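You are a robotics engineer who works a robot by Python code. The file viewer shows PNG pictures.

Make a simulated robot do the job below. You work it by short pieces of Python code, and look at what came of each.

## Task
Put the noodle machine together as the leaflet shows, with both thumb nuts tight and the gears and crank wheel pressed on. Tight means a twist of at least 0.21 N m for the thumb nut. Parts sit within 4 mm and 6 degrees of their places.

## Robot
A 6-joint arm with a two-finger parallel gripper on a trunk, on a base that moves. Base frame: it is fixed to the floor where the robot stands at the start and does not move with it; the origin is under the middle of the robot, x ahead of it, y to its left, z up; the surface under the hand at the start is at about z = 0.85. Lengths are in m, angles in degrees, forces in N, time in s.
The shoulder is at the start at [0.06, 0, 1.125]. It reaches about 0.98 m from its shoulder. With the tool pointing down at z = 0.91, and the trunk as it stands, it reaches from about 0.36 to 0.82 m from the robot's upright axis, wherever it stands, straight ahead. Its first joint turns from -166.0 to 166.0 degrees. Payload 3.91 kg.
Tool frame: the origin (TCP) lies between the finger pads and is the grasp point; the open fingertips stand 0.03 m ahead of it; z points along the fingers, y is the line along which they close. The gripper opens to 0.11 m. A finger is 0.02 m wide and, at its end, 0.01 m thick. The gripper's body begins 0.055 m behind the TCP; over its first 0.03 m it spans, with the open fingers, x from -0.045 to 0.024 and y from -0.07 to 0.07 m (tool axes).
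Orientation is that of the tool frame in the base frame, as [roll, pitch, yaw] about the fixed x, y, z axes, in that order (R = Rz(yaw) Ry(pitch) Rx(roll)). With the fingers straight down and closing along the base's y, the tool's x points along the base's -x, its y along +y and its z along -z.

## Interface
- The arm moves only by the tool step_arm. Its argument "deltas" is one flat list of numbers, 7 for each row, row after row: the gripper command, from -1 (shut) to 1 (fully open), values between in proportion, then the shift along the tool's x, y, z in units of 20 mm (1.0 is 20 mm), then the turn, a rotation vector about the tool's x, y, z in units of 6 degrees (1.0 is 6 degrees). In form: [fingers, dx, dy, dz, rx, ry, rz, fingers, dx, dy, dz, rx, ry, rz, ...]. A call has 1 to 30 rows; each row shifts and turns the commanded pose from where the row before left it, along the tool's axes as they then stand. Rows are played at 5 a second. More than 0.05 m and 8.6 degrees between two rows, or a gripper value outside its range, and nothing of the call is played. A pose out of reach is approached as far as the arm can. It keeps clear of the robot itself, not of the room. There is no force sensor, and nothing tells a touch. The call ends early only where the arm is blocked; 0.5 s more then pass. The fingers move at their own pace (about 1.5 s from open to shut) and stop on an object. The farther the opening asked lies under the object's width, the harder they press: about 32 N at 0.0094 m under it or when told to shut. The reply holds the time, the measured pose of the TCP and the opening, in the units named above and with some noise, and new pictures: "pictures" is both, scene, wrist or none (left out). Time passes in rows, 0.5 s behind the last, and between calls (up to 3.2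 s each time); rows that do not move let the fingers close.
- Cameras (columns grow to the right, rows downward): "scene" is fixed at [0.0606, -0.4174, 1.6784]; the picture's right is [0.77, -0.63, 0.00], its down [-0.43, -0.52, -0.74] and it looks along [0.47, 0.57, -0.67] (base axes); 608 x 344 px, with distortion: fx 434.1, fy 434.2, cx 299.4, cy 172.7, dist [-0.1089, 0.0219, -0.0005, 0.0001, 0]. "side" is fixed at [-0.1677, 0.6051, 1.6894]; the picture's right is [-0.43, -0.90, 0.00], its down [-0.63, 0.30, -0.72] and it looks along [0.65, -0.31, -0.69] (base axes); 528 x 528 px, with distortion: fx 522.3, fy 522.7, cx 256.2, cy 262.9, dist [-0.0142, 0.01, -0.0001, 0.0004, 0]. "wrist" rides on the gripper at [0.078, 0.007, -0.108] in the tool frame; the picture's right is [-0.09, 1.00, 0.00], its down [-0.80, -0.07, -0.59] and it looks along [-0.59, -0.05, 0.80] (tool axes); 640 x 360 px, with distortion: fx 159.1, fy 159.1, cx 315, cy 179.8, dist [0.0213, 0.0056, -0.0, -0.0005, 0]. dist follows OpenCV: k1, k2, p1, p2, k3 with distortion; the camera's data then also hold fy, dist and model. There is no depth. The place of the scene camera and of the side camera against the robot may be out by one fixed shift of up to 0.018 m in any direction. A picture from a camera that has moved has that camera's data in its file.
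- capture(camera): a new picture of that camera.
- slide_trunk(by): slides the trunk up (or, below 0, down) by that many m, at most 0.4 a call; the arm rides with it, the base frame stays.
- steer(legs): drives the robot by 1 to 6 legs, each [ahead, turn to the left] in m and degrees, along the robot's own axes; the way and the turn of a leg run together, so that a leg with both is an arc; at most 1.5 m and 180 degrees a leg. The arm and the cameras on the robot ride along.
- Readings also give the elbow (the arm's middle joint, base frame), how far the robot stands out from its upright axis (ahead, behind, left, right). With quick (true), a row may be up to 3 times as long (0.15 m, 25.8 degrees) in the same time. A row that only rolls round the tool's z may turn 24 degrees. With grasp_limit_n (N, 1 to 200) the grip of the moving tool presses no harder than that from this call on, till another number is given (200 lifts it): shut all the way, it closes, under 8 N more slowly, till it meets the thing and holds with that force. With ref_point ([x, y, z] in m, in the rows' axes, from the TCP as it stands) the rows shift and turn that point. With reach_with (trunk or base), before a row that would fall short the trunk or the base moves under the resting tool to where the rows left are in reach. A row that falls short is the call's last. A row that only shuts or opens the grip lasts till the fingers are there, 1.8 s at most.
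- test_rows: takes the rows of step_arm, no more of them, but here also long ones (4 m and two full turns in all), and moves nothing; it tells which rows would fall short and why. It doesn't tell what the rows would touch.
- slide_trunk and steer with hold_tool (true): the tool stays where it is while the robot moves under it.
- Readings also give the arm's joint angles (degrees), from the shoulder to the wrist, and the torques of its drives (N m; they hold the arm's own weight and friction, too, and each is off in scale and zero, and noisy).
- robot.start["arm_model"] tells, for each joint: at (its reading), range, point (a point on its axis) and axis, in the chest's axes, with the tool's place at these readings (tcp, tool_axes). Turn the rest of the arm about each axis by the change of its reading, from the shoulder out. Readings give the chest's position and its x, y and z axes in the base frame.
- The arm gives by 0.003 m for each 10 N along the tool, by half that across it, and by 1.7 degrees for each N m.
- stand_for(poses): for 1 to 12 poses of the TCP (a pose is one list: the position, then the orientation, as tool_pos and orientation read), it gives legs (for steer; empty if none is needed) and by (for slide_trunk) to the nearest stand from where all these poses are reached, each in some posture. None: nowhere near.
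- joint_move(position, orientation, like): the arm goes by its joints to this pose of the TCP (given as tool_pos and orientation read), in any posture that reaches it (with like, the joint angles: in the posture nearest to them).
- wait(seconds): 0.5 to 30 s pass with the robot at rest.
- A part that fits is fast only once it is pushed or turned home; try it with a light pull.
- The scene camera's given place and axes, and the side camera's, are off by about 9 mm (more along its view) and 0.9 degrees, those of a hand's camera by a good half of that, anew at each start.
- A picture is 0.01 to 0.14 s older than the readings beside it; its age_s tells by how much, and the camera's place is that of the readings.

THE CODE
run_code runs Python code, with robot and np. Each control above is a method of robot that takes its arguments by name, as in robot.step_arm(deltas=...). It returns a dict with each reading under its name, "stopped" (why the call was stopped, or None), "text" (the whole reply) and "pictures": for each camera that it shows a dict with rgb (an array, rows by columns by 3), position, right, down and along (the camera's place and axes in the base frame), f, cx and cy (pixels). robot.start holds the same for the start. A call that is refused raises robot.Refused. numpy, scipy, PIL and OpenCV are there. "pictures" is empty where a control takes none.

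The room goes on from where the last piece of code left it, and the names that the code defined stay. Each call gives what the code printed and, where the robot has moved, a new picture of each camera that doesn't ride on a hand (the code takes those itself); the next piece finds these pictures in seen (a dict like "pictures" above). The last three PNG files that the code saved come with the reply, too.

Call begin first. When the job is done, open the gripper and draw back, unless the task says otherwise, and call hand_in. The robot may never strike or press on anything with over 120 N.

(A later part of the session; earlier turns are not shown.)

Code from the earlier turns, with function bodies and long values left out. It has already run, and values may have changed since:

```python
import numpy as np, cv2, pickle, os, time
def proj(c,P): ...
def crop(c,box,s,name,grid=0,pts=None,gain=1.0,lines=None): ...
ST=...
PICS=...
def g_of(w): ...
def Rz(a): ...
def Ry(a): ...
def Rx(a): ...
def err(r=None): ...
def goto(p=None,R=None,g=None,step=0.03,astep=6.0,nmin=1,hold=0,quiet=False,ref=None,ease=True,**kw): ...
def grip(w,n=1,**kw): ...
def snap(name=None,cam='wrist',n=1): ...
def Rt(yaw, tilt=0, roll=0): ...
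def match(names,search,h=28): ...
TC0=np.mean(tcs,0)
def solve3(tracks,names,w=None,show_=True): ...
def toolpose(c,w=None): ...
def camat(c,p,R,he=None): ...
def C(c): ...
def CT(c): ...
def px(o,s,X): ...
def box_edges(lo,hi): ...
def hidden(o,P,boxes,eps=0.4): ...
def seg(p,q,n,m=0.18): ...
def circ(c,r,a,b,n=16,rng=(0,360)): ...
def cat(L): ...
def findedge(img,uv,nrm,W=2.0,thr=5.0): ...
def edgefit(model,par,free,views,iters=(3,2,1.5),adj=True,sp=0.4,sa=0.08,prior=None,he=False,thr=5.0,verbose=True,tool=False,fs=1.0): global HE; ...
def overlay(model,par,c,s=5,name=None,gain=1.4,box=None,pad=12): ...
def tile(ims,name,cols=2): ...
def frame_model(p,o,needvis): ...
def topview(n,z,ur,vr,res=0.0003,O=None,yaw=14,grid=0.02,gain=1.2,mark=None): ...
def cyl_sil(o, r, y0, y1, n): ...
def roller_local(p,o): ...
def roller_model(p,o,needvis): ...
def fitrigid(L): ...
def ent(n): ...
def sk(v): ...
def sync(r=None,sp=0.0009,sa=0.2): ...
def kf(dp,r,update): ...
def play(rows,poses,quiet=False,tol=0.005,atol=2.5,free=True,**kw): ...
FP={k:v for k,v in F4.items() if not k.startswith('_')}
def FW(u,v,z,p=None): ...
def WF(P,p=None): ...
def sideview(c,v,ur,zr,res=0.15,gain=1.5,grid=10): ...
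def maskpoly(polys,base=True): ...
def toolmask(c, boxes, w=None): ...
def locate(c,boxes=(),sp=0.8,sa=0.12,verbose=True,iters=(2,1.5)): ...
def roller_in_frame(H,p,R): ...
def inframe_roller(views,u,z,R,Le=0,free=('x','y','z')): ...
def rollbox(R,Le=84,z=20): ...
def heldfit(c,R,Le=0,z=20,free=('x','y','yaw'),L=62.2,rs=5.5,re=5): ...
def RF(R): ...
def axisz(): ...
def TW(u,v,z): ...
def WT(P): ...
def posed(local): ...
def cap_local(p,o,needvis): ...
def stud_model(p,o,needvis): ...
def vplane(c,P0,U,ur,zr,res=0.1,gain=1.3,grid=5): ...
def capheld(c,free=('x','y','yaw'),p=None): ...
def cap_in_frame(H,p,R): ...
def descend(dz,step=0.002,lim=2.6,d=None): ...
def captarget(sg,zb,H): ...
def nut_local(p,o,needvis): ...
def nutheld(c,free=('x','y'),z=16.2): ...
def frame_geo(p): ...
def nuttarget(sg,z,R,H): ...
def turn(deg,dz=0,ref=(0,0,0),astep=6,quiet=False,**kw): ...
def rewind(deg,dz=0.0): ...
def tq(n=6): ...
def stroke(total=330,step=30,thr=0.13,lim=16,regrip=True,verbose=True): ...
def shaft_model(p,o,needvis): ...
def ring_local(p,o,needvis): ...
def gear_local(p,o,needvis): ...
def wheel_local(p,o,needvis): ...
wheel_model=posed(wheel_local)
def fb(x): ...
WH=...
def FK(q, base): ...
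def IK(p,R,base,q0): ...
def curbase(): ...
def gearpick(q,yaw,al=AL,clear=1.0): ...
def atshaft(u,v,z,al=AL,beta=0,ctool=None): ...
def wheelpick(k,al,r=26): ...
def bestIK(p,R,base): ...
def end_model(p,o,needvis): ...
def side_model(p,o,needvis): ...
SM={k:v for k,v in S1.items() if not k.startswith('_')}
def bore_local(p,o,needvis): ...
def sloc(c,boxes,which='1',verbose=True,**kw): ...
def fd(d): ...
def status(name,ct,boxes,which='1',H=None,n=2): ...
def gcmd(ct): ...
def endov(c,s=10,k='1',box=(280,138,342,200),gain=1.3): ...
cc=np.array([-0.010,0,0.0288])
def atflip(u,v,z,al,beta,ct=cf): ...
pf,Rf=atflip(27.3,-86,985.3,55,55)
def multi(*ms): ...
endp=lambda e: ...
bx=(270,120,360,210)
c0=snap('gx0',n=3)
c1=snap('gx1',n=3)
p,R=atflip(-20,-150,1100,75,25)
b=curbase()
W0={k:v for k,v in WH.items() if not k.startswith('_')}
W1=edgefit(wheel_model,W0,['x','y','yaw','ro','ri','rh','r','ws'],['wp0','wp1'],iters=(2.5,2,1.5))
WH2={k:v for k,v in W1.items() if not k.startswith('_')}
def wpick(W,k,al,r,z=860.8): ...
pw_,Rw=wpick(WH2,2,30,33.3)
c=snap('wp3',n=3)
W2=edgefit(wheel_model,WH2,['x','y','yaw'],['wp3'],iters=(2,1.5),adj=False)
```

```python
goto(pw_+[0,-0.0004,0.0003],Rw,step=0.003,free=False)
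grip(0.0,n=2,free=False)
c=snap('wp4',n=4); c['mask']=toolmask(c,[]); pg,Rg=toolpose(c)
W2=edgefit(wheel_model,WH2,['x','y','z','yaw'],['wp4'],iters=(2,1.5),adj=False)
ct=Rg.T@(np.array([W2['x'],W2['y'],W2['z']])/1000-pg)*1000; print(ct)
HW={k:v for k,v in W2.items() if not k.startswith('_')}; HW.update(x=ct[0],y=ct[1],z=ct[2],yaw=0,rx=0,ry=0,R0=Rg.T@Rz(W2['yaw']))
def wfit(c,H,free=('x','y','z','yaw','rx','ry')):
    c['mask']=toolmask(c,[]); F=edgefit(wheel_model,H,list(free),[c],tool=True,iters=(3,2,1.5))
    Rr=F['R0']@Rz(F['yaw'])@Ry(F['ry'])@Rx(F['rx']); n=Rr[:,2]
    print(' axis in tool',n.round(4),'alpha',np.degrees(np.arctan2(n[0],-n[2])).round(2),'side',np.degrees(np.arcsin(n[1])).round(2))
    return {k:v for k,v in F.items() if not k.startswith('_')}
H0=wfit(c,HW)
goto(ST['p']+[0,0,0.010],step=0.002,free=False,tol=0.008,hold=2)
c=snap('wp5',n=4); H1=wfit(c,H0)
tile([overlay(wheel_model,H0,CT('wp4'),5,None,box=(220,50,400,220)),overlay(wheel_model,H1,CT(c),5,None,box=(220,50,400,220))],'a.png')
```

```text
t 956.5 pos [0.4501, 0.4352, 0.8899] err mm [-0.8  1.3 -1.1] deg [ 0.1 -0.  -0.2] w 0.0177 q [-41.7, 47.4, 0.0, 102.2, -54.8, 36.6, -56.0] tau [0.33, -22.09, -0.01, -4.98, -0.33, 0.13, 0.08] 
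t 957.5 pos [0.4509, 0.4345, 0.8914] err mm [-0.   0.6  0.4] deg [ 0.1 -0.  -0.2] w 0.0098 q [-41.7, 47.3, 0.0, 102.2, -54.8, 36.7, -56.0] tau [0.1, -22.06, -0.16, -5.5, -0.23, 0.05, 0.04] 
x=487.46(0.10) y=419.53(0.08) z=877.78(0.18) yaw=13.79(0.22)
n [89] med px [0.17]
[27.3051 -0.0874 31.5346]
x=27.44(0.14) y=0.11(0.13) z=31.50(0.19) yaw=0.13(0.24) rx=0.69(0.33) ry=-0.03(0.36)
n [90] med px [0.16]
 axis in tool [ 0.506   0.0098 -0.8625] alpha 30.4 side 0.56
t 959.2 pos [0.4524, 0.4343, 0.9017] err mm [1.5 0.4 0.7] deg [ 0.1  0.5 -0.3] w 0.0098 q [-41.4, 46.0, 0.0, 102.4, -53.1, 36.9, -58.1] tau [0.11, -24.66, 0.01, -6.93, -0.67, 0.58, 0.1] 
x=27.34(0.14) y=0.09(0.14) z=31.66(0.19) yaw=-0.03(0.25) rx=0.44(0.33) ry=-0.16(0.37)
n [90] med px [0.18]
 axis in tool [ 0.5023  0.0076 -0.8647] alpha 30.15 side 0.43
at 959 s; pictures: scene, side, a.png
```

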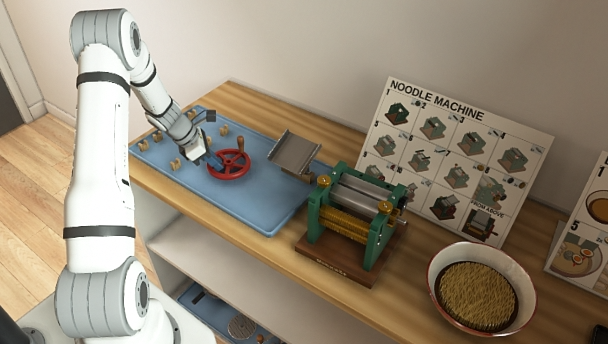

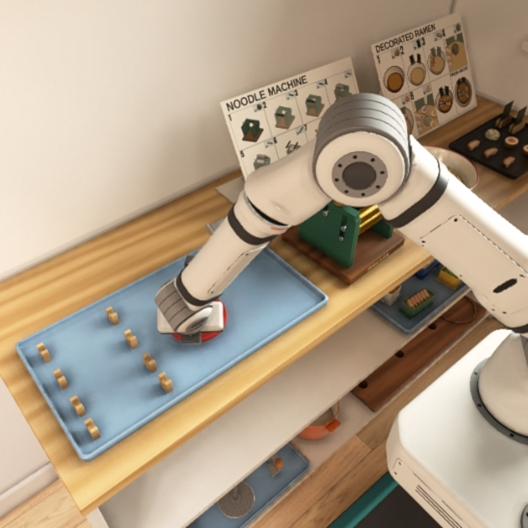

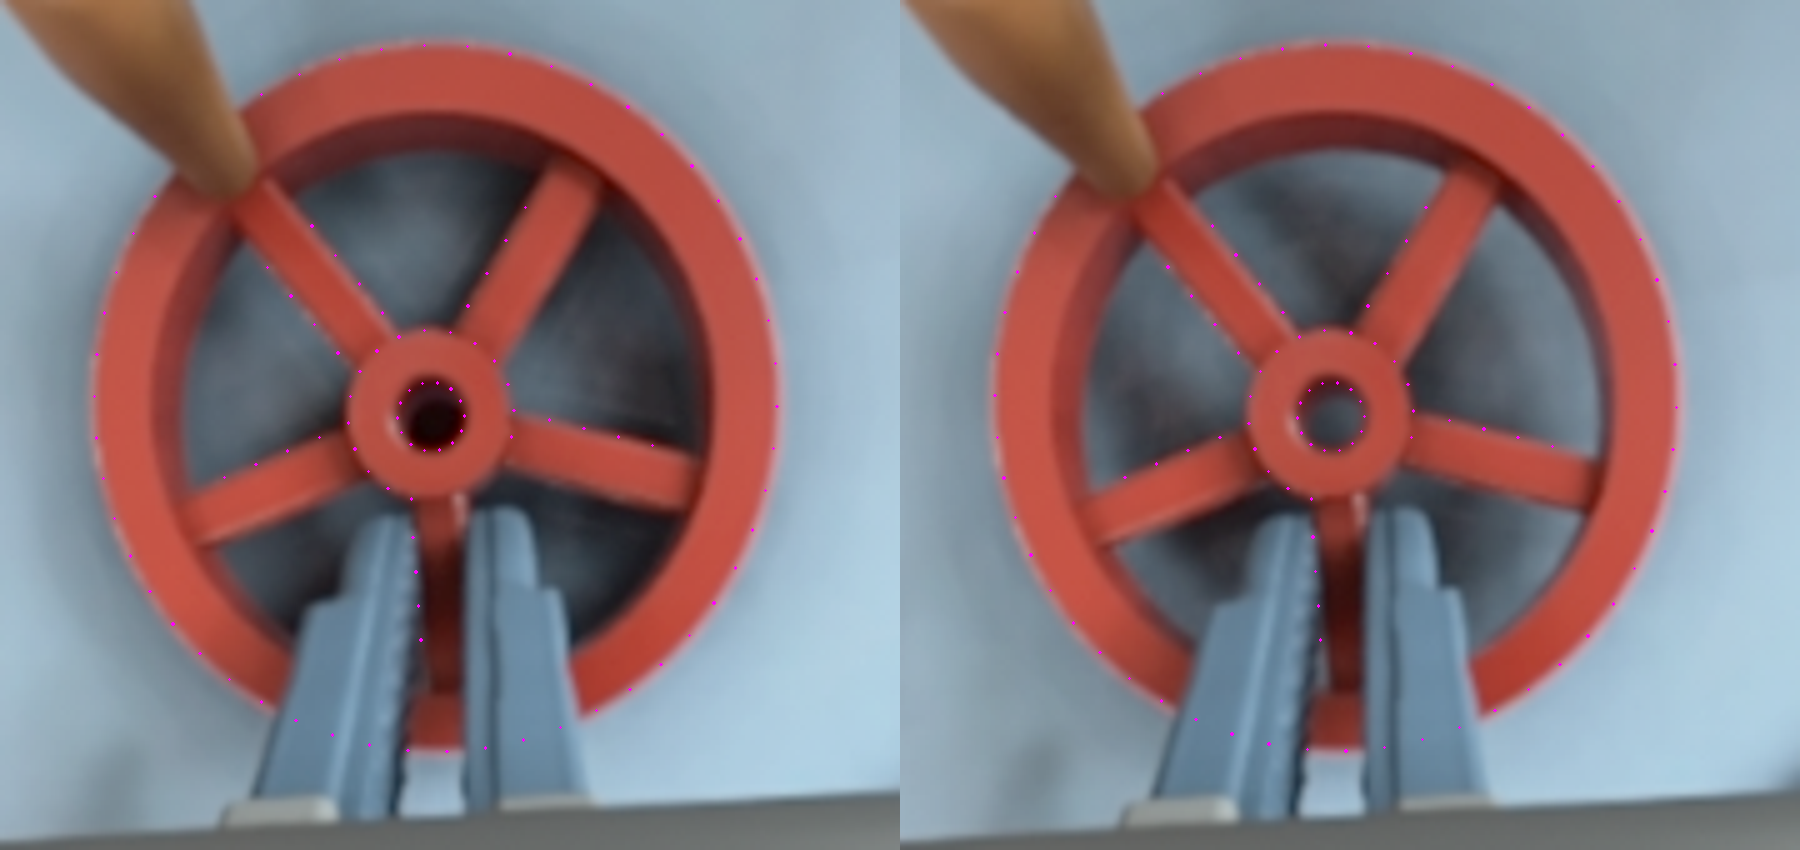

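```python
goto(ST['p']+[0,0,0.07],step=0.008,quiet=True,tol=0.008)
goto(ST['p']+np.array([0.02,-0.02,0.14]),Rt(158.2,0),step=0.015,astep=3,tol=0.008)
c=snap('wp6',n=4); H2=wfit(c,H1)
ctw=np.array([H2['x'],H2['y'],H2['z']])/1000
b=curbase(); qq=np.array([38,56,0,71,35,91,-143.])
for v in (-114,-140):
  for be in (10,0,-10,-20,-36):
    p,R=atshaft(27.3,v,985.3,30,be,ctw); qq,m=IK(p,R,b,qq); print(v,be,qq.round(0),round(m),WF(FK(qq,b)[2][5]).round(0),WF(p+R@TC0).round(0))
for (u,v,z,al,be) in [(27,-140,1030,30,0),(27,-140,1030,30,10),(10,-150,1070,45,5),(0,-160,1110,65,0)]:
    p,R=atshaft(u,v,z,al,be,ctw); qq,m=IK(p,R,b,qq); print((u,v,z,al,be),qq.round(0),round(m))
overlay(wheel_model,H2,CT(c),5,'a.png',box=(220,50,400,220))
```

```text
t 964.5 pos [0.4717, 0.4149, 1.1107] err mm [ 0.5  0.9 -0.3] deg [-0.2 -0.1  0.2] w 0.0098 q [-28.9, 29.0, 0.0, 89.0, -0.2, 61.9, -115.8] tau [0.13, -23.02, 0.13, -9.37, -0.23, -0.2, 0.11] 
x=27.10(0.15) y=0.17(0.15) z=31.40(0.20) yaw=0.10(0.28) rx=-0.01(0.36) ry=-0.76(0.37)
n [84] med px [0.18]
 axis in tool [ 0.4909  0.0073 -0.8712] alpha 29.4 side 0.42
-114 10 [  41.   57.    0.   70.   43.   99. -152.] 16 [   3. -305. 1125.] [  17. -260. 1010.]
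-114 0 [  40.   59.    0.   64.   40.  103. -142.] 12 [  27. -305. 1127.] [  21. -260. 1011.]
-114 -10 [  39.   62.    0.   58.   38.  108. -131.] 7 [  52. -305. 1125.] [  26. -260. 1012.]
-114 -20 [  37.   66.    0.   50.   36.  114. -120.] 1 [  76. -305. 1118.] [  30. -260. 1012.]
-114 -36 [  36.   75.    0.   36.   37.  126. -102.] -11 [ 111. -305. 1100.] [  37. -260. 1010.]
-140 10 [  43.   60.    0.   64.   42.  102. -151.] 13 [   3. -331. 1125.] [  17. -286. 1010.]
-140 0 [  42.   62.    0.   57.   39.  107. -140.] 8 [  27. -331. 1127.] [  21. -286. 1011.]
-140 -10 [  40.   66.    0.   50.   38.  112. -130.] 3 [  52. -331. 1125.] [  26. -286. 1012.]
-140 -20 [  39.   70.    0.   42.   37.  119. -119.] -4 [  76. -331. 1118.] [  30. -286. 1012.]
-140 -36 [ 37.  84.   0.  16.  41. 135. -96.] -20 [ 111. -331. 1100.] [  37. -286. 1010.]
(27, -140, 1030, 30, 0) [  42.   59.    0.   57.   40.  110. -138.] 5
(27, -140, 1030, 30, 10) [  43.   56.    0.   63.   43.  105. -149.] 10
(10, -150, 1070, 45, 5) [  42.   46.    0.   69.   33.   97. -143.] 18
(0, -160, 1110, 65, 0) [  37.   36.    0.   74.   19.   87. -135.] 28
at 964 s; pictures: scene, side, a.png
```

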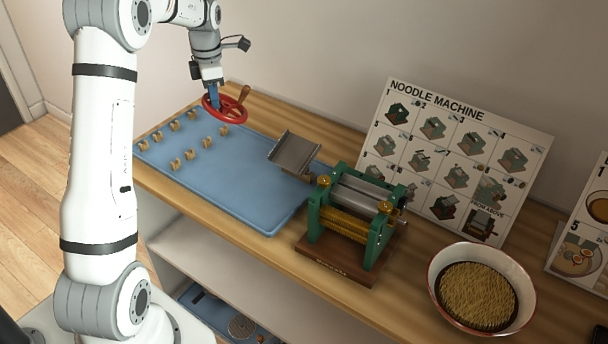

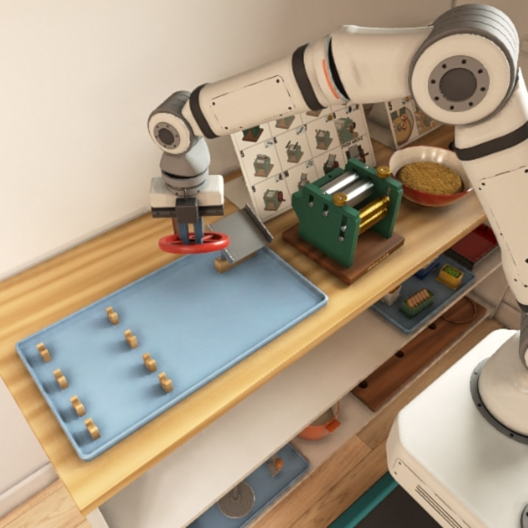

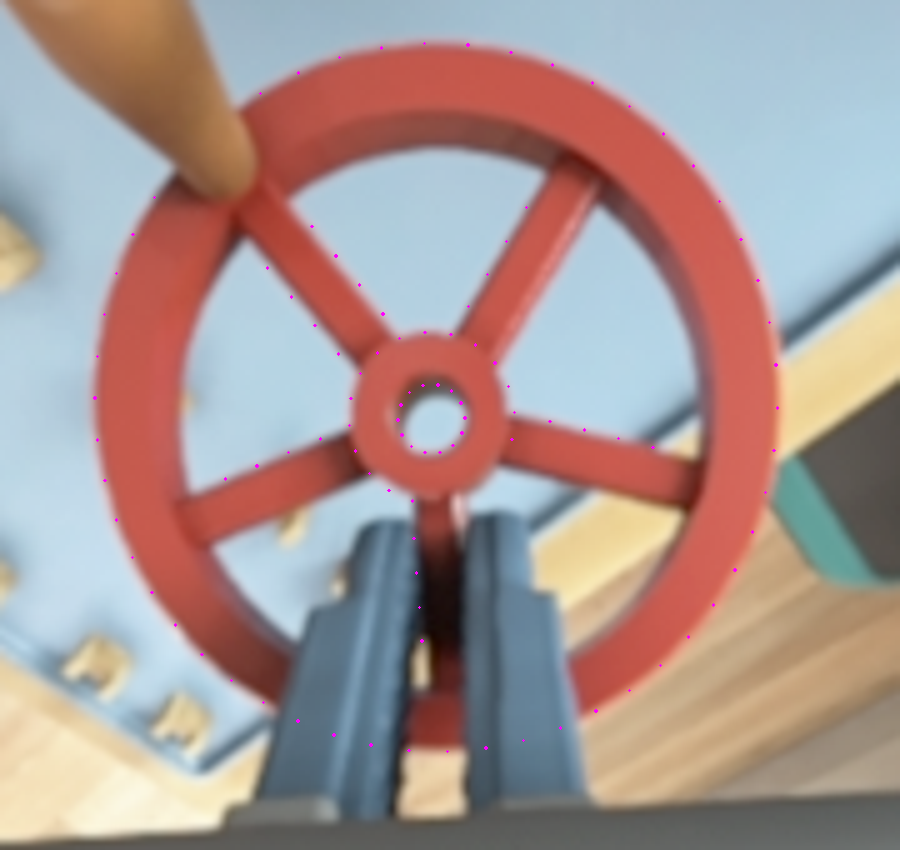

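```python
goto(TW(60,-80,1185),Rt(140,0),step=0.025,astep=4,quiet=True,tol=0.008)
p,R=atshaft(0,-165,1150,85,0,ctw); goto(p,R,step=0.025,astep=4,quiet=True,tol=0.008)
p,R=atshaft(12,-158,1090,55,5,ctw); goto(p,R,step=0.015,astep=3,quiet=True,tol=0.008)
p,R=atshaft(27,-146,1040,30,6,ctw); goto(p,R,step=0.012,astep=3,tol=0.008,hold=2)
c=snap('wq0',n=4); H3=wfit(c,H2)
overlay(wheel_model,H3,CT(c),5,'a.png',box=(190,10,430,230))
cs=snap('sc','scene'); crop(cs,(330,100,600,344),4,'b.png',gain=1.2)
```

```text
t 976.6 pos [0.6245, -0.1381, 1.0785] err mm [ 0.4 -1.3 -0.1] deg [ 0.1  0.1 -0.2] w 0.0098 q [42.3, 57.3, 0.0, 58.8, 42.2, 108.1, -142.9] tau [0.53, -29.96, 0.1, -8.45, 1.44, 1.38, 0.04] 
x=27.60(0.15) y=-0.08(0.14) z=30.98(0.21) yaw=0.30(0.32) rx=-0.84(0.34) ry=0.11(0.39)
n [81] med px [0.25]
 axis in tool [ 0.4941 -0.0133 -0.8693] alpha 29.61 side -0.76
at 977 s; pictures: scene, side, a.png, b.png
```

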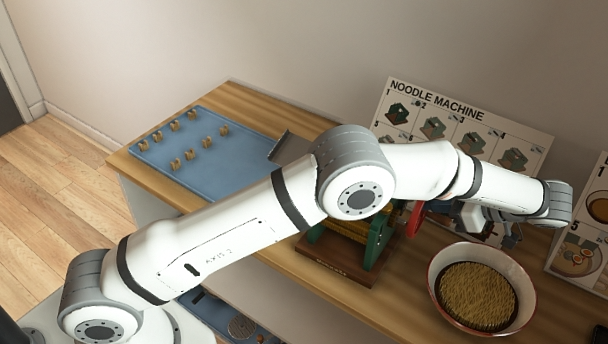

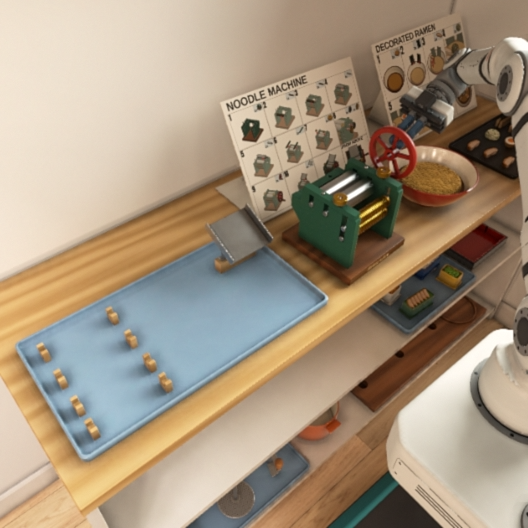

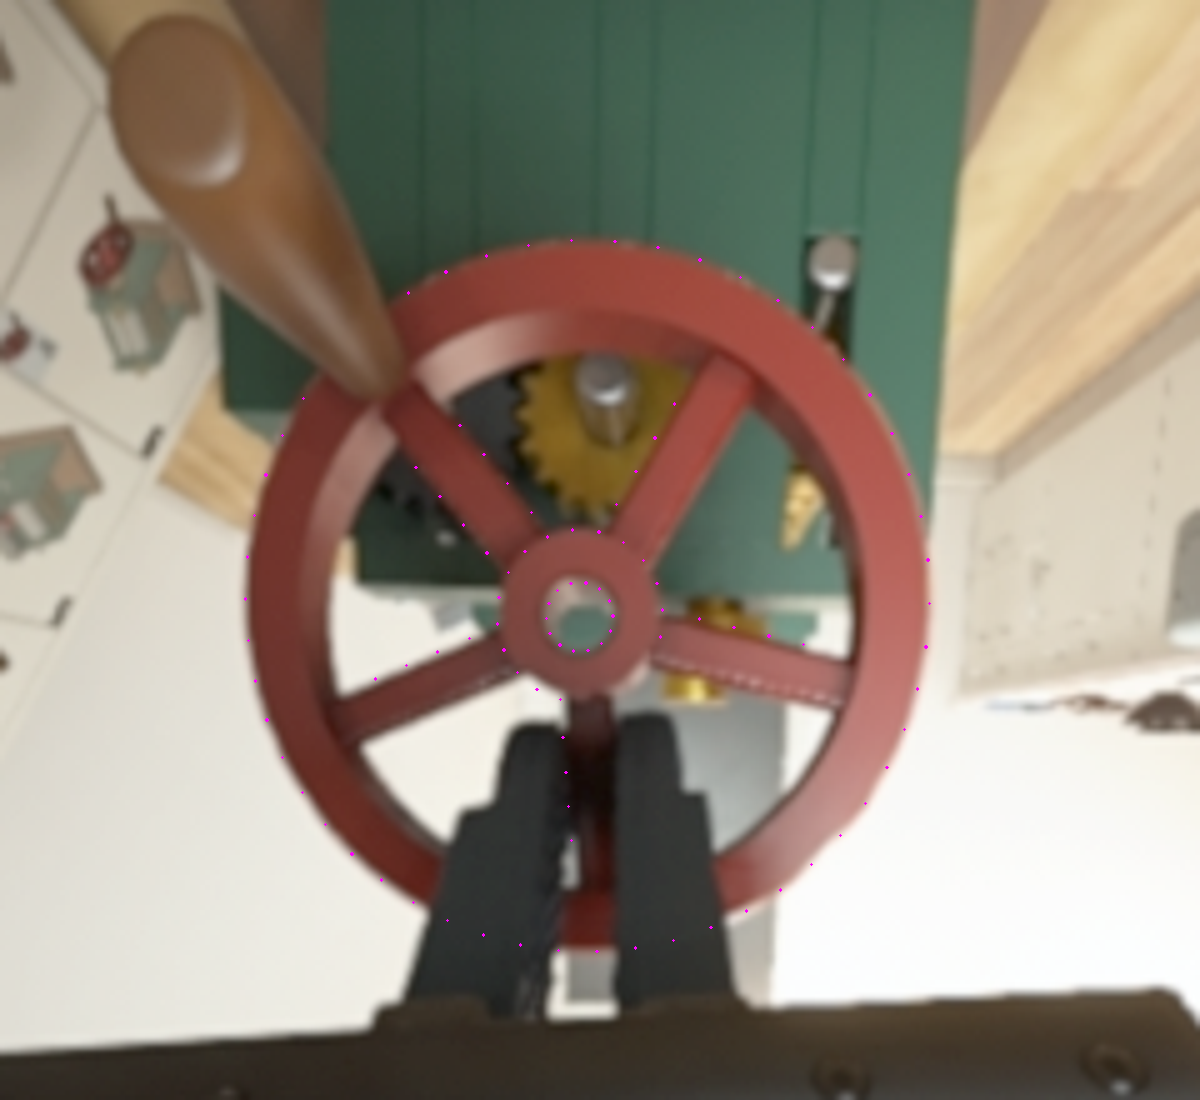

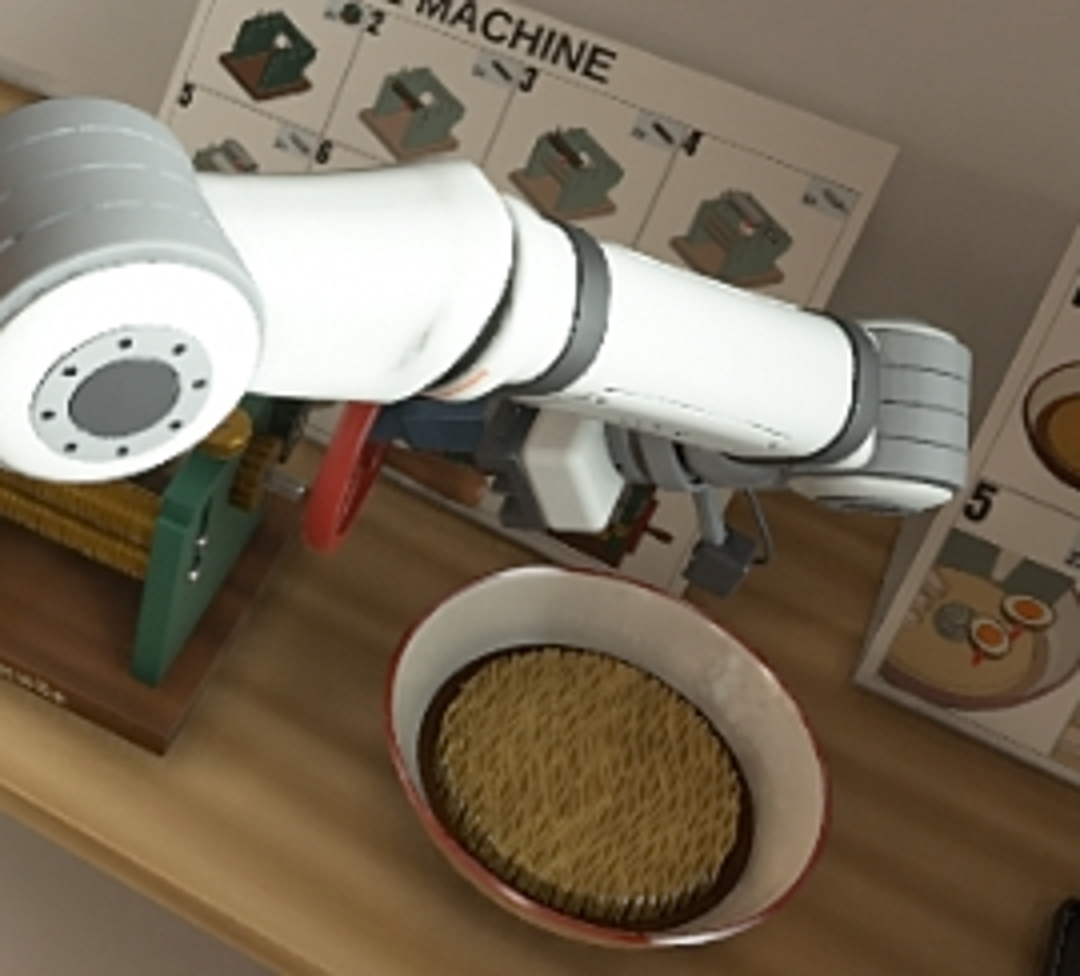

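```python
ctw=np.array([27.35,0.05,31.35])/1000
def wmask(c):
    ct=CT(c); Rr=HW['R0']; P,_=circ((0,0,0),64,(1,0,0),(0,1,0),30); P=P@Rr.T+ctw*1000
    h=np.array([[55+a,b_,z] for a in(-13,13) for b_ in(-13,13) for z in(0,52)])@Rr.T+ctw*1000
    polys=[proj(ct,P/1000),cv2.convexHull(proj(ct,h/1000).astype(np.float32)).reshape(-1,2)]
    return np.minimum(toolmask(c,[]),maskpoly(polys,'body'))
def wstatus(name,n=2):
    c=snap(name,n=n); c['mask']=wmask(c); c.pop('adj',None)
    F=edgefit(side_model,{**SM,'which':''},[],[c],iters=(2,1.5),sp=0.8,sa=0.1,verbose=False); d=F['_adj'][0]
    c['adj']=np.r_[d[:3]/1000,np.radians(d[3:])]; p,R=toolpose(c); g=WF(p+R@ctw); r=ST['last']; e,a=err()
    print(name,len(F['_obs'][0][0]),'vis',g.round(2),'cmd',gcmd(ctw).round(2),'lag',(Rz(-FP['yaw'])@e).round(1),'rot',(Rz(-FP['yaw'])@a).round(1),'tau',r['joint torques'])
    return c,g
SM['e1']=-113.8
p,R=atshaft(27.3,-142,1005,30,6,ctw); goto(p,R,step=0.008,quiet=True)
c1,g=wstatus('wr0',3)
p,R=atshaft(27.3,-139,985.4,30,6,ctw); goto(p,R,step=0.006,hold=2)
c,g=wstatus('wr1',4)
tile([endov(c1,12,box=(276,100,338,162)),endov(c,12,box=(276,100,338,162)),overlay(side_model,{**SM,'which':''},C(c),3,None,box=(190,0,438,248))],'a.png',cols=2)
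```

```text
wr0 32 vis [  27.31 -142.79 1005.16] cmd [  27.26 -142.07 1004.96] lag [-0.1 -1.3 -0.3] rot [ 0.1  0.1 -0.2] tau [0.09, -29.56, -0.19, -8.17, 1.4, 1.28, -0.02]
t 980.2 pos [0.6227, -0.1302, 1.0257] err mm [ 0.6 -0.3  1.4] deg [ 0.1  0.1 -0.1] w 0.0098 q [41.8, 60.3, 0.0, 61.6, 41.4, 103.5, -146.6] tau [0.03, -28.99, 0.15, -8.05, 1.42, 1.43, 0.02] 
wr1 29 vis [  27.99 -140.    986.28] cmd [  27.32 -139.03  985.5 ] lag [ 0.4 -0.5  1.4] rot [ 0.1  0.1 -0.1] tau [0.03, -28.99, 0.15, -8.05, 1.42, 1.43, 0.02]
at 980 s; pictures: scene, side, a.png
```

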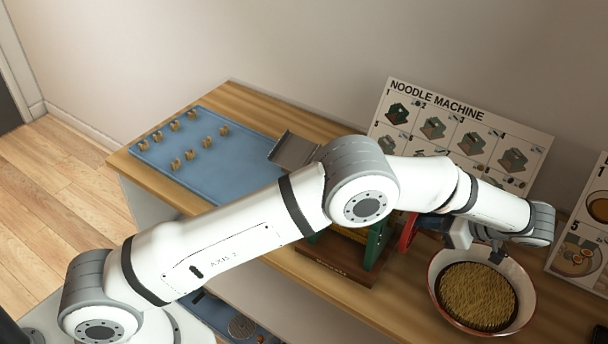

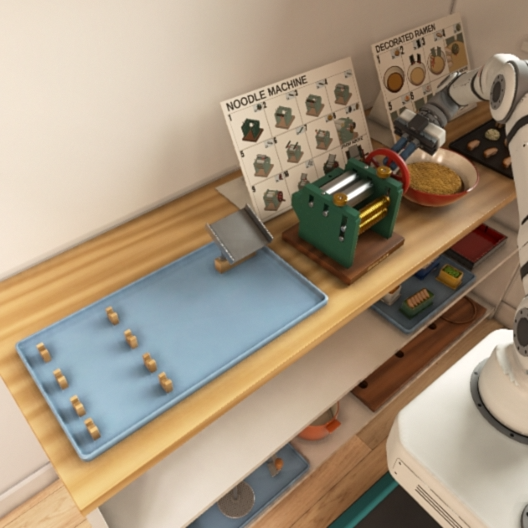

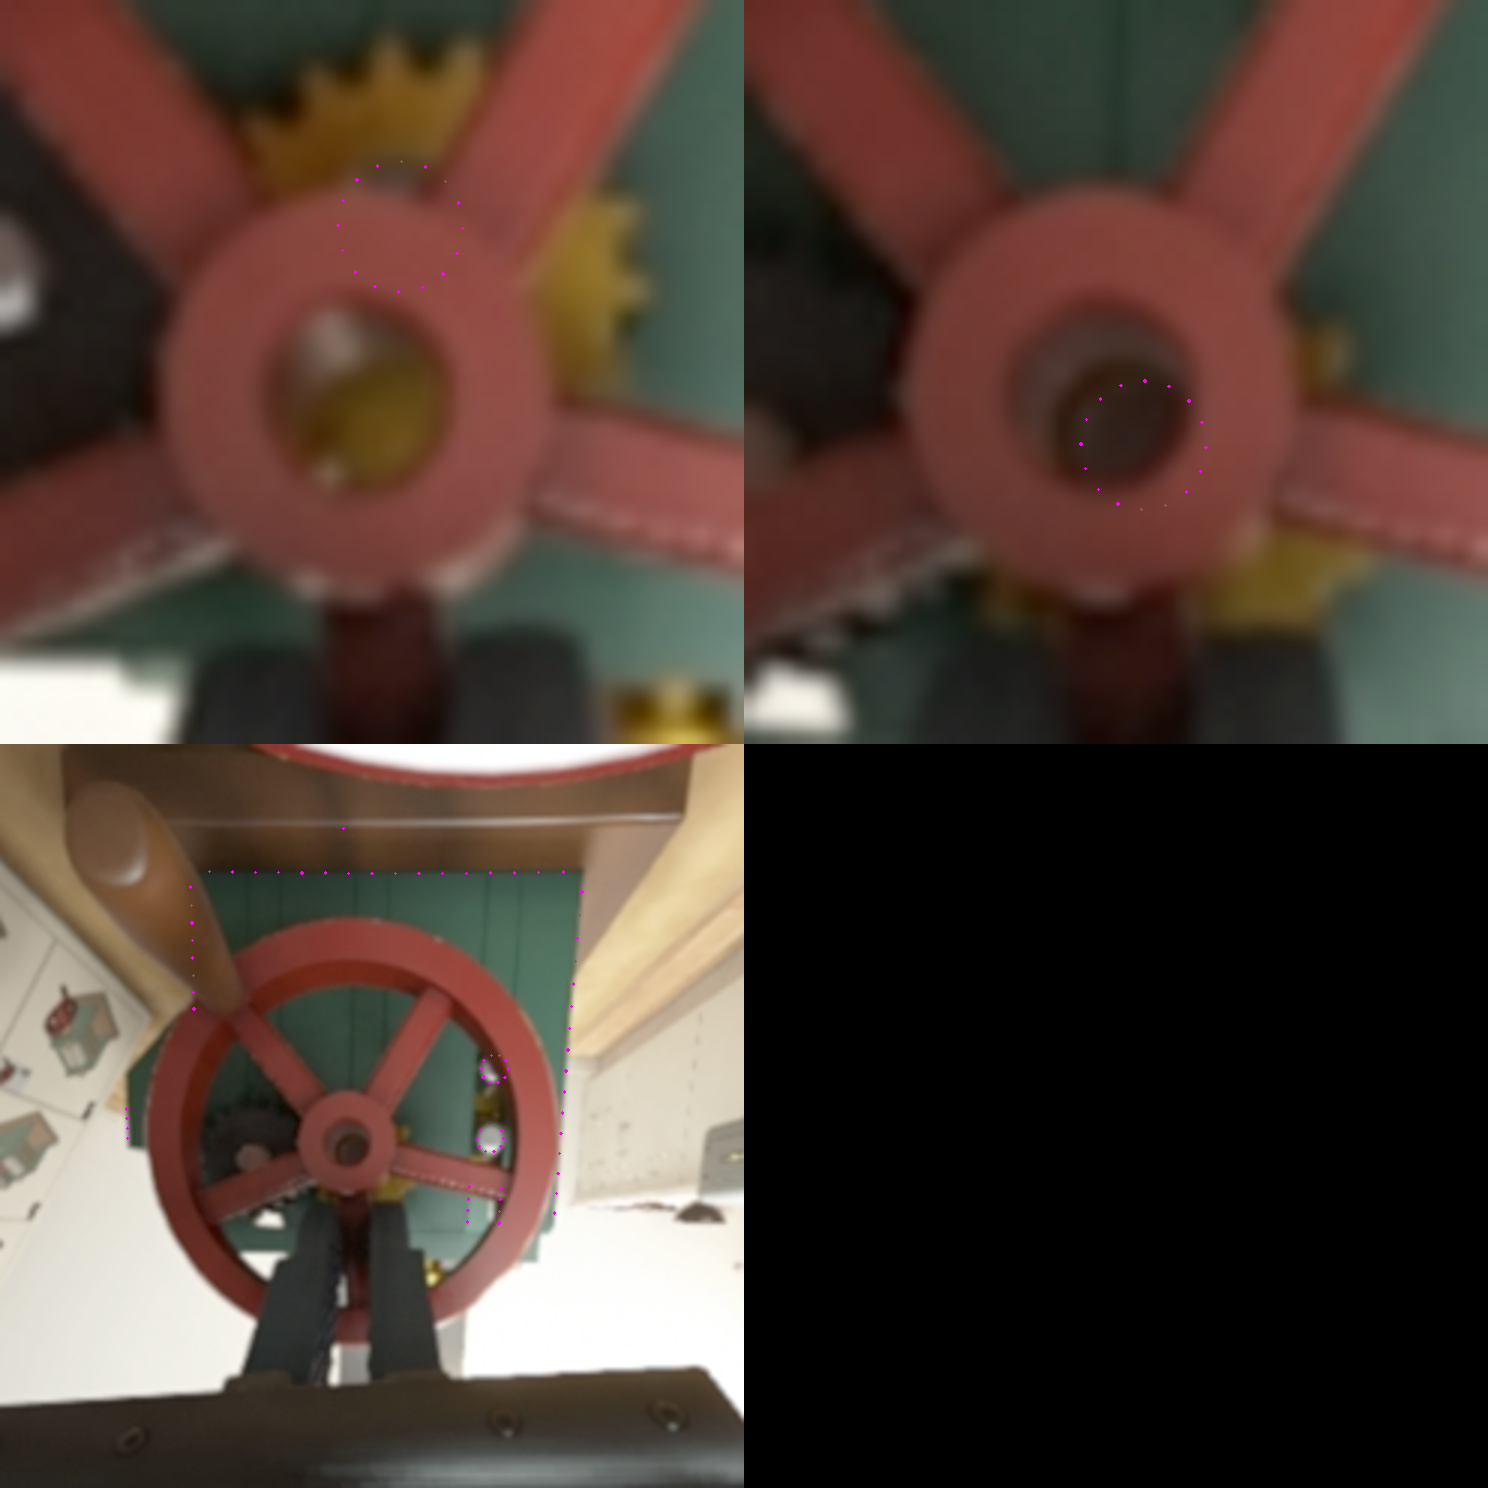

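```python
ims=[]
goto(ST['p']+fd([-0.1,3,-0.3]),step=0.003,free=False,quiet=True)
c,g=wstatus('ws_'); ims.append(crop(c,(280,105,334,159),8,None,gain=1.7))
for i,d in enumerate([2,2,2,2,3,3,3]):
    goto(ST['p']+fd([0,d,0]),step=0.003,free=False,quiet=True,tol=0.007)
    c,g=wstatus('ws%d'%i); ims.append(crop(c,(280,105,334,159),8,None,gain=1.7))
    if ST['last']['joint torques'][0]<-1.8: print('resistance'); break
tile(ims,'a.png',cols=4)
```

```text
ws_ 30 vis [  27.46 -137.38  985.44] cmd [  27.22 -136.03  985.2 ] lag [-0.1 -1.1 -0.3] rot [ 0.1  0.1 -0.2] tau [-0.17, -29.51, 0.04, -8.15, 1.37, 1.44, 0.05]
ws0 31 vis [  28.   -134.68  985.98] cmd [  27.22 -134.03  985.2 ] lag [ 0.5 -1.1  1.2] rot [-0.1  0.  -0.2] tau [0.27, -29.01, 0.19, -7.93, 1.31, 1.39, 0.05]
ws1 32 vis [  27.7  -133.07  985.73] cmd [  27.22 -132.03  985.2 ] lag [-0. -1. -0.] rot [-0.1  0.  -0.2] tau [-0.11, -29.38, 0.13, -7.8, 1.37, 1.45, 0.05]
ws2 32 vis [  27.53 -131.7   986.11] cmd [  27.22 -130.03  985.2 ] lag [-0.9 -1.6  0.9] rot [ 0.   0.1 -0.2] tau [-0.31, -29.46, -0.16, -7.81, 1.58, 1.34, -0.05]
ws3 33 vis [  27.54 -128.9   986.12] cmd [  27.22 -128.03  985.2 ] lag [ 1.3 -0.6  0.2] rot [ 0.   0.1 -0.2] tau [-0.26, -29.38, 0.08, -8.72, 1.62, 1.46, 0.06]
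ws4 36 vis [  27.52 -125.31  985.94] cmd [  27.22 -125.03  985.2 ] lag [ 0.2 -0.2  0.3] rot [ 0.  -0.  -0.2] tau [0.33, -29.07, 0.15, -7.73, 1.29, 1.35, 0.05]
ws5 36 vis [  27.25 -122.2   986.  ] cmd [  27.22 -122.03  985.2 ] lag [ 0.3 -0.3  0.6] rot [ 0.1  0.1 -0.2] tau [0.31, -28.85, -0.07, -8.28, 1.31, 1.4, 0.03]
ws6 36 vis [  27.29 -120.06  985.5 ] cmd [  27.22 -119.03  985.2 ] lag [-0.1 -1.5  0.2] rot [ 0.   0.  -0.3] tau [-0.31, -29.11, 0.24, -7.84, 1.4, 1.35, -0.02]
at 985 s; pictures: scene, side, a.png
```

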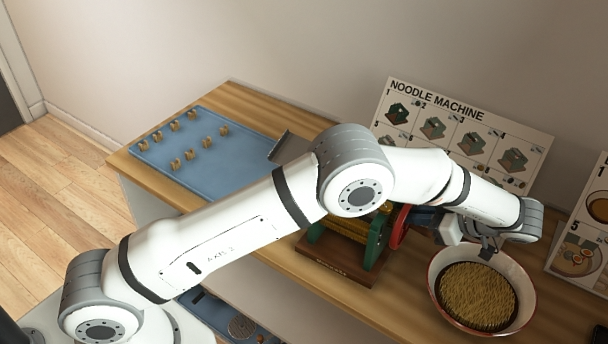

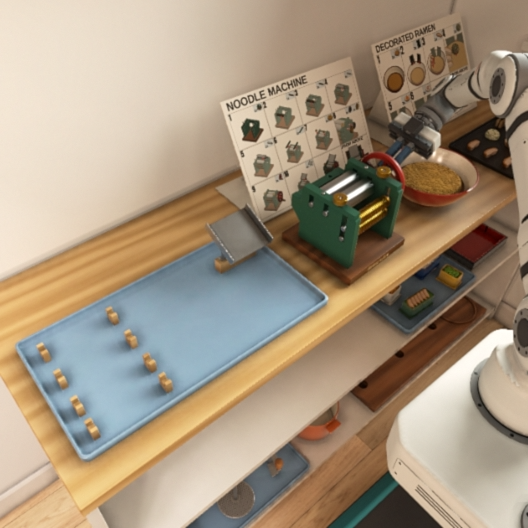

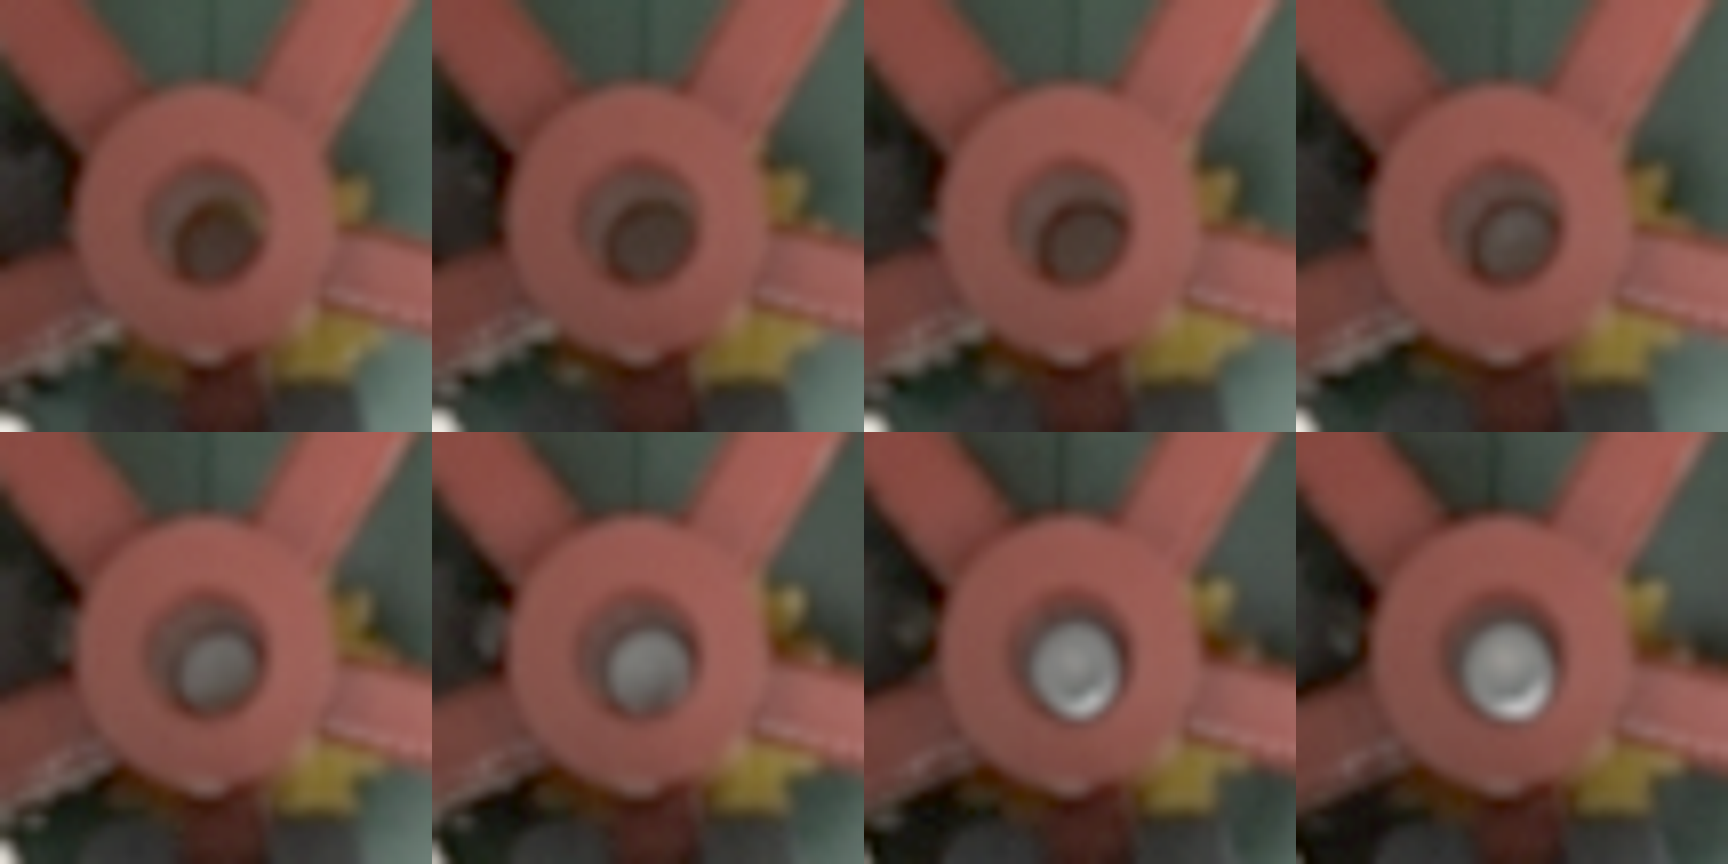

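```python
ims=[]
for i,d in enumerate([2,2,1.5,1.5,1.5,1.5,1.5,1.5,1.5]):
    goto(ST['p']+fd([0,d,0]),step=0.003,free=False,quiet=True,tol=0.011,atol=4)
    c,g=wstatus('wt%d'%i); ims.append(crop(c,(280,105,334,159),7,None,gain=1.7))
    if ST['last']['joint torques'][0]<-6: print('resistance'); break
H4=wfit(c,H3)
tile(ims,'a.png',cols=5)
```

```text
wt0 36 vis [  27.64 -117.68  985.88] cmd [  27.22 -117.03  985.2 ] lag [1.1 0.2 1.5] rot [ 0.   0.1 -0.3] tau [-0.05, -29.1, 0.04, -8.13, 1.58, 1.32, -0.01]
wt1 36 vis [  27.31 -115.79  985.73] cmd [  27.22 -115.03  985.2 ] lag [ 0.2 -0.8  0.6] rot [-0.1 -0.  -0.2] tau [-0.47, -28.74, -0.02, -8.27, 1.47, 1.47, 0.03]
wt2 35 vis [  27.65 -114.86  986.23] cmd [  27.22 -113.53  985.2 ] lag [ 0.2 -2.4  1.1] rot [-0.1 -0.  -0.2] tau [-0.22, -29.05, 0.07, -7.67, 1.45, 1.32, -0.03]
wt3 35 vis [  27.63 -113.31  985.99] cmd [  27.22 -112.03  985.2 ] lag [-0.7 -1.6  0.7] rot [ 0.   0.  -0.1] tau [-1.17, -28.59, 0.07, -7.26, 1.41, 1.46, 0.1]
wt4 35 vis [  27.23 -113.4   985.67] cmd [  27.22 -110.53  985.2 ] lag [-0.8 -3.2  0.7] rot [ 0.   0.  -0.1] tau [-2.93, -29.18, -0.14, -7.0, 1.78, 1.78, 0.02]
wt5 35 vis [  27.21 -113.33  985.65] cmd [  27.22 -109.03  985.2 ] lag [-0.8 -4.7  0.7] rot [ 0.   0.  -0.1] tau [-4.76, -29.32, 0.02, -6.43, 2.15, 2.15, 0.05]
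wt6 35 vis [  26.98 -113.2   985.65] cmd [  27.22 -107.53  985.2 ] lag [-1.  -6.1  0.7] rot [-0.1 -0.  -0.3] tau [-6.18, -27.24, -0.11, -6.11, 2.18, 2.18, 0.09]
resistance
x=27.90(0.16) y=0.21(0.17) z=28.94(0.29) yaw=-0.81(0.26) rx=0.01(0.42) ry=0.12(0.39)
n [82] med px [0.24]
 axis in tool [ 0.5019 -0.0014 -0.8649] alpha 30.13 side -0.08
at 989 s; pictures: scene, side, a.png
```

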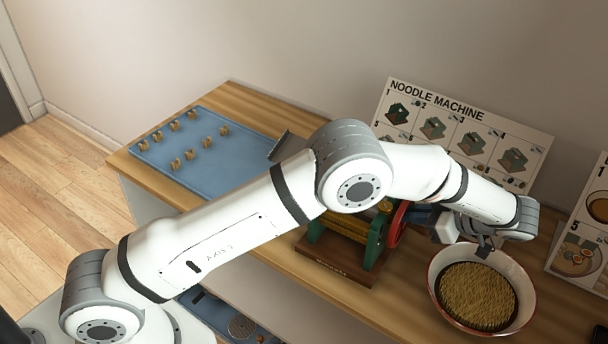

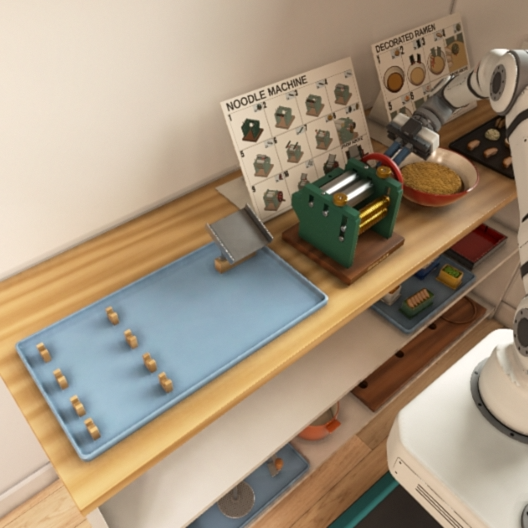

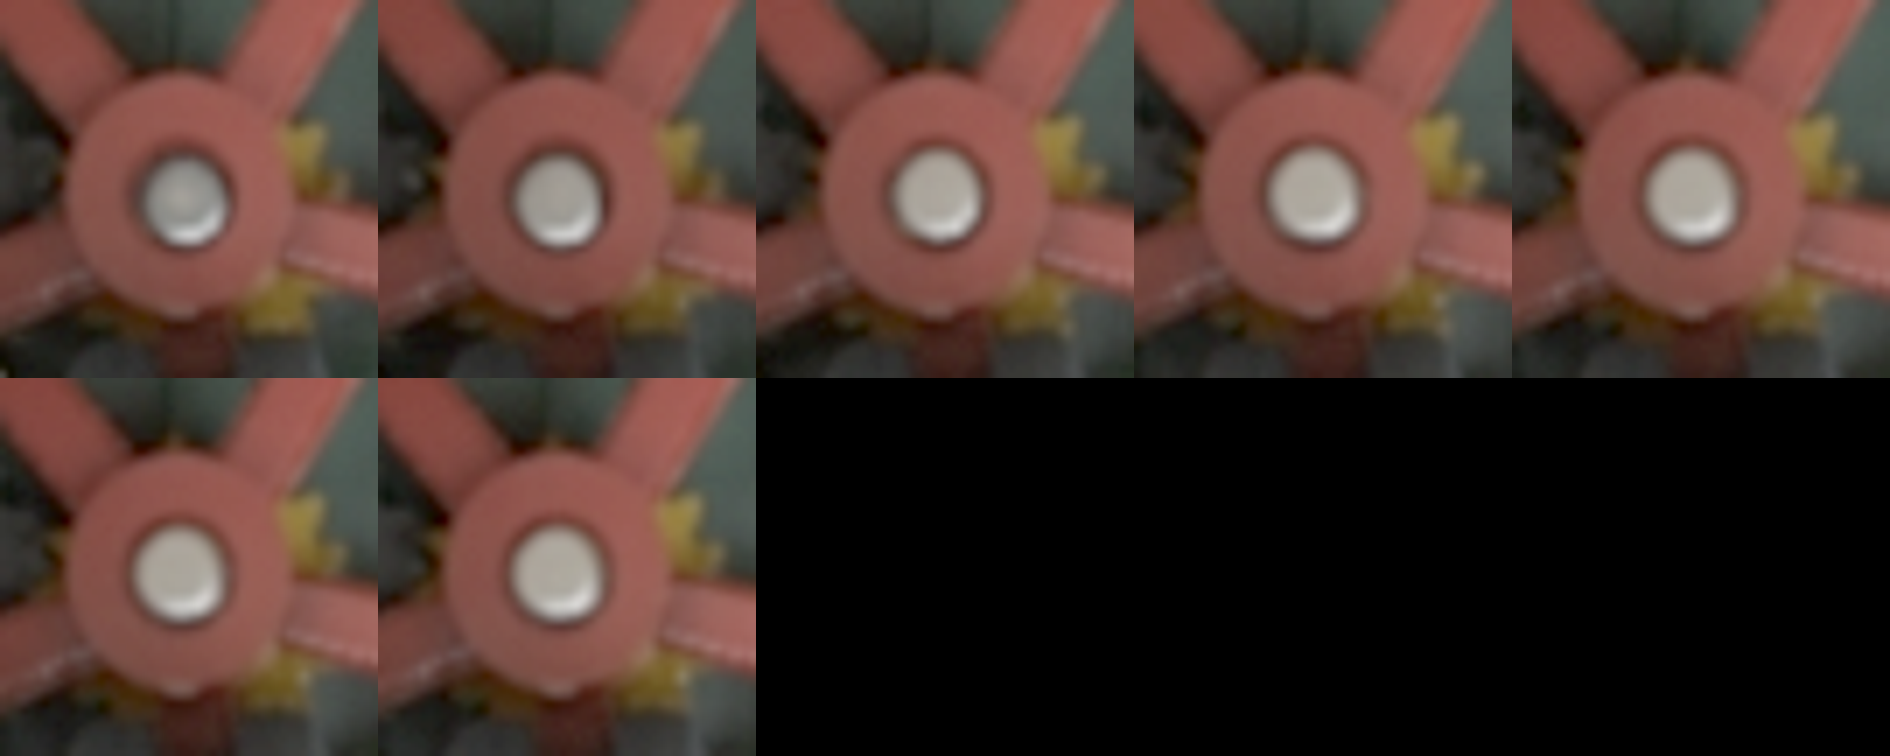

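```python
ims=[]
for i,d in enumerate([1.5,1.5,1.5,1.5]):
    goto(ST['p']+fd([0,d,0]),step=0.003,free=False,quiet=True,tol=0.0145,atol=4)
    c,g=wstatus('wu%d'%i)
    if ST['last']['joint torques'][0]<-10.5: break
ims.append(crop(c,(280,105,334,159),7,None,gain=1.7))
goto(ST['p']+fd([0,-113.5-gcmd(ctw)[1],0]),step=0.003,free=False,quiet=True,tol=0.012,atol=4)
c,g=wstatus('wv'); ims.append(crop(c,(280,105,334,159),7,None,gain=1.7))
for i in range(5):
    goto(ST['p']+fd([0,-0.9,0]),step=0.004,free=False,quiet=True,tol=0.012,atol=4)
    c,g=wstatus('wv%d'%i); ims.append(crop(c,(280,105,334,159),7,None,gain=1.7))
    if ST['last']['joint torques'][0]>3.0 or g[1]<-114.8: break
tile(ims,'a.png',cols=4)
tile([crop(PICS[n],(220,10,400,220),4,None,gain=1.5,grid=20) for n in('wr1','wv')],'b.png')
```

```text
wu0 35 vis [  26.97 -113.13  985.58] cmd [  27.22 -106.03  985.2 ] lag [-1.  -7.6  0.7] rot [-0.1 -0.  -0.3] tau [-6.18, -29.16, -0.13, -5.96, 2.31, 2.53, 0.0]
wu1 23 vis [  26.4  -111.42  984.74] cmd [  27.22 -104.53  985.2 ] lag [-1.  -9.1  0.7] rot [-0.1  0.1 -0.2] tau [-8.09, -29.5, 0.05, -4.38, 2.53, 3.36, 0.03]
wu2 17 vis [  25.85 -109.8   985.78] cmd [  27.22 -103.03  985.2 ] lag [ -1.1 -10.5   0.7] rot [-0.2  0.1 -0.2] tau [-10.58, -29.34, -0.07, -4.07, 2.75, 3.68, 0.05]
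wv 35 vis [  27.41 -113.66  985.7 ] cmd [  27.22 -113.5   985.2 ] lag [-0.5 -0.1  0.8] rot [-0.1  0.3 -0.2] tau [0.1, -29.31, 0.02, -8.57, 1.72, 1.12, -0.03]
wv0 35 vis [  27.47 -113.7   985.73] cmd [  27.22 -114.4   985.2 ] lag [-0.5  0.8  0.7] rot [-0.1  0.3 -0.1] tau [1.75, -29.1, -0.02, -8.23, 1.67, 1.09, -0.05]
wv1 35 vis [  27.78 -114.24  985.79] cmd [  27.22 -115.3   985.2 ] lag [0.3 1.  0.6] rot [-0.2  0.2 -0.1] tau [3.04, -29.06, 0.02, -8.23, 1.28, 0.96, 0.03]
at 992 s; pictures: scene, side, a.png, b.png
```

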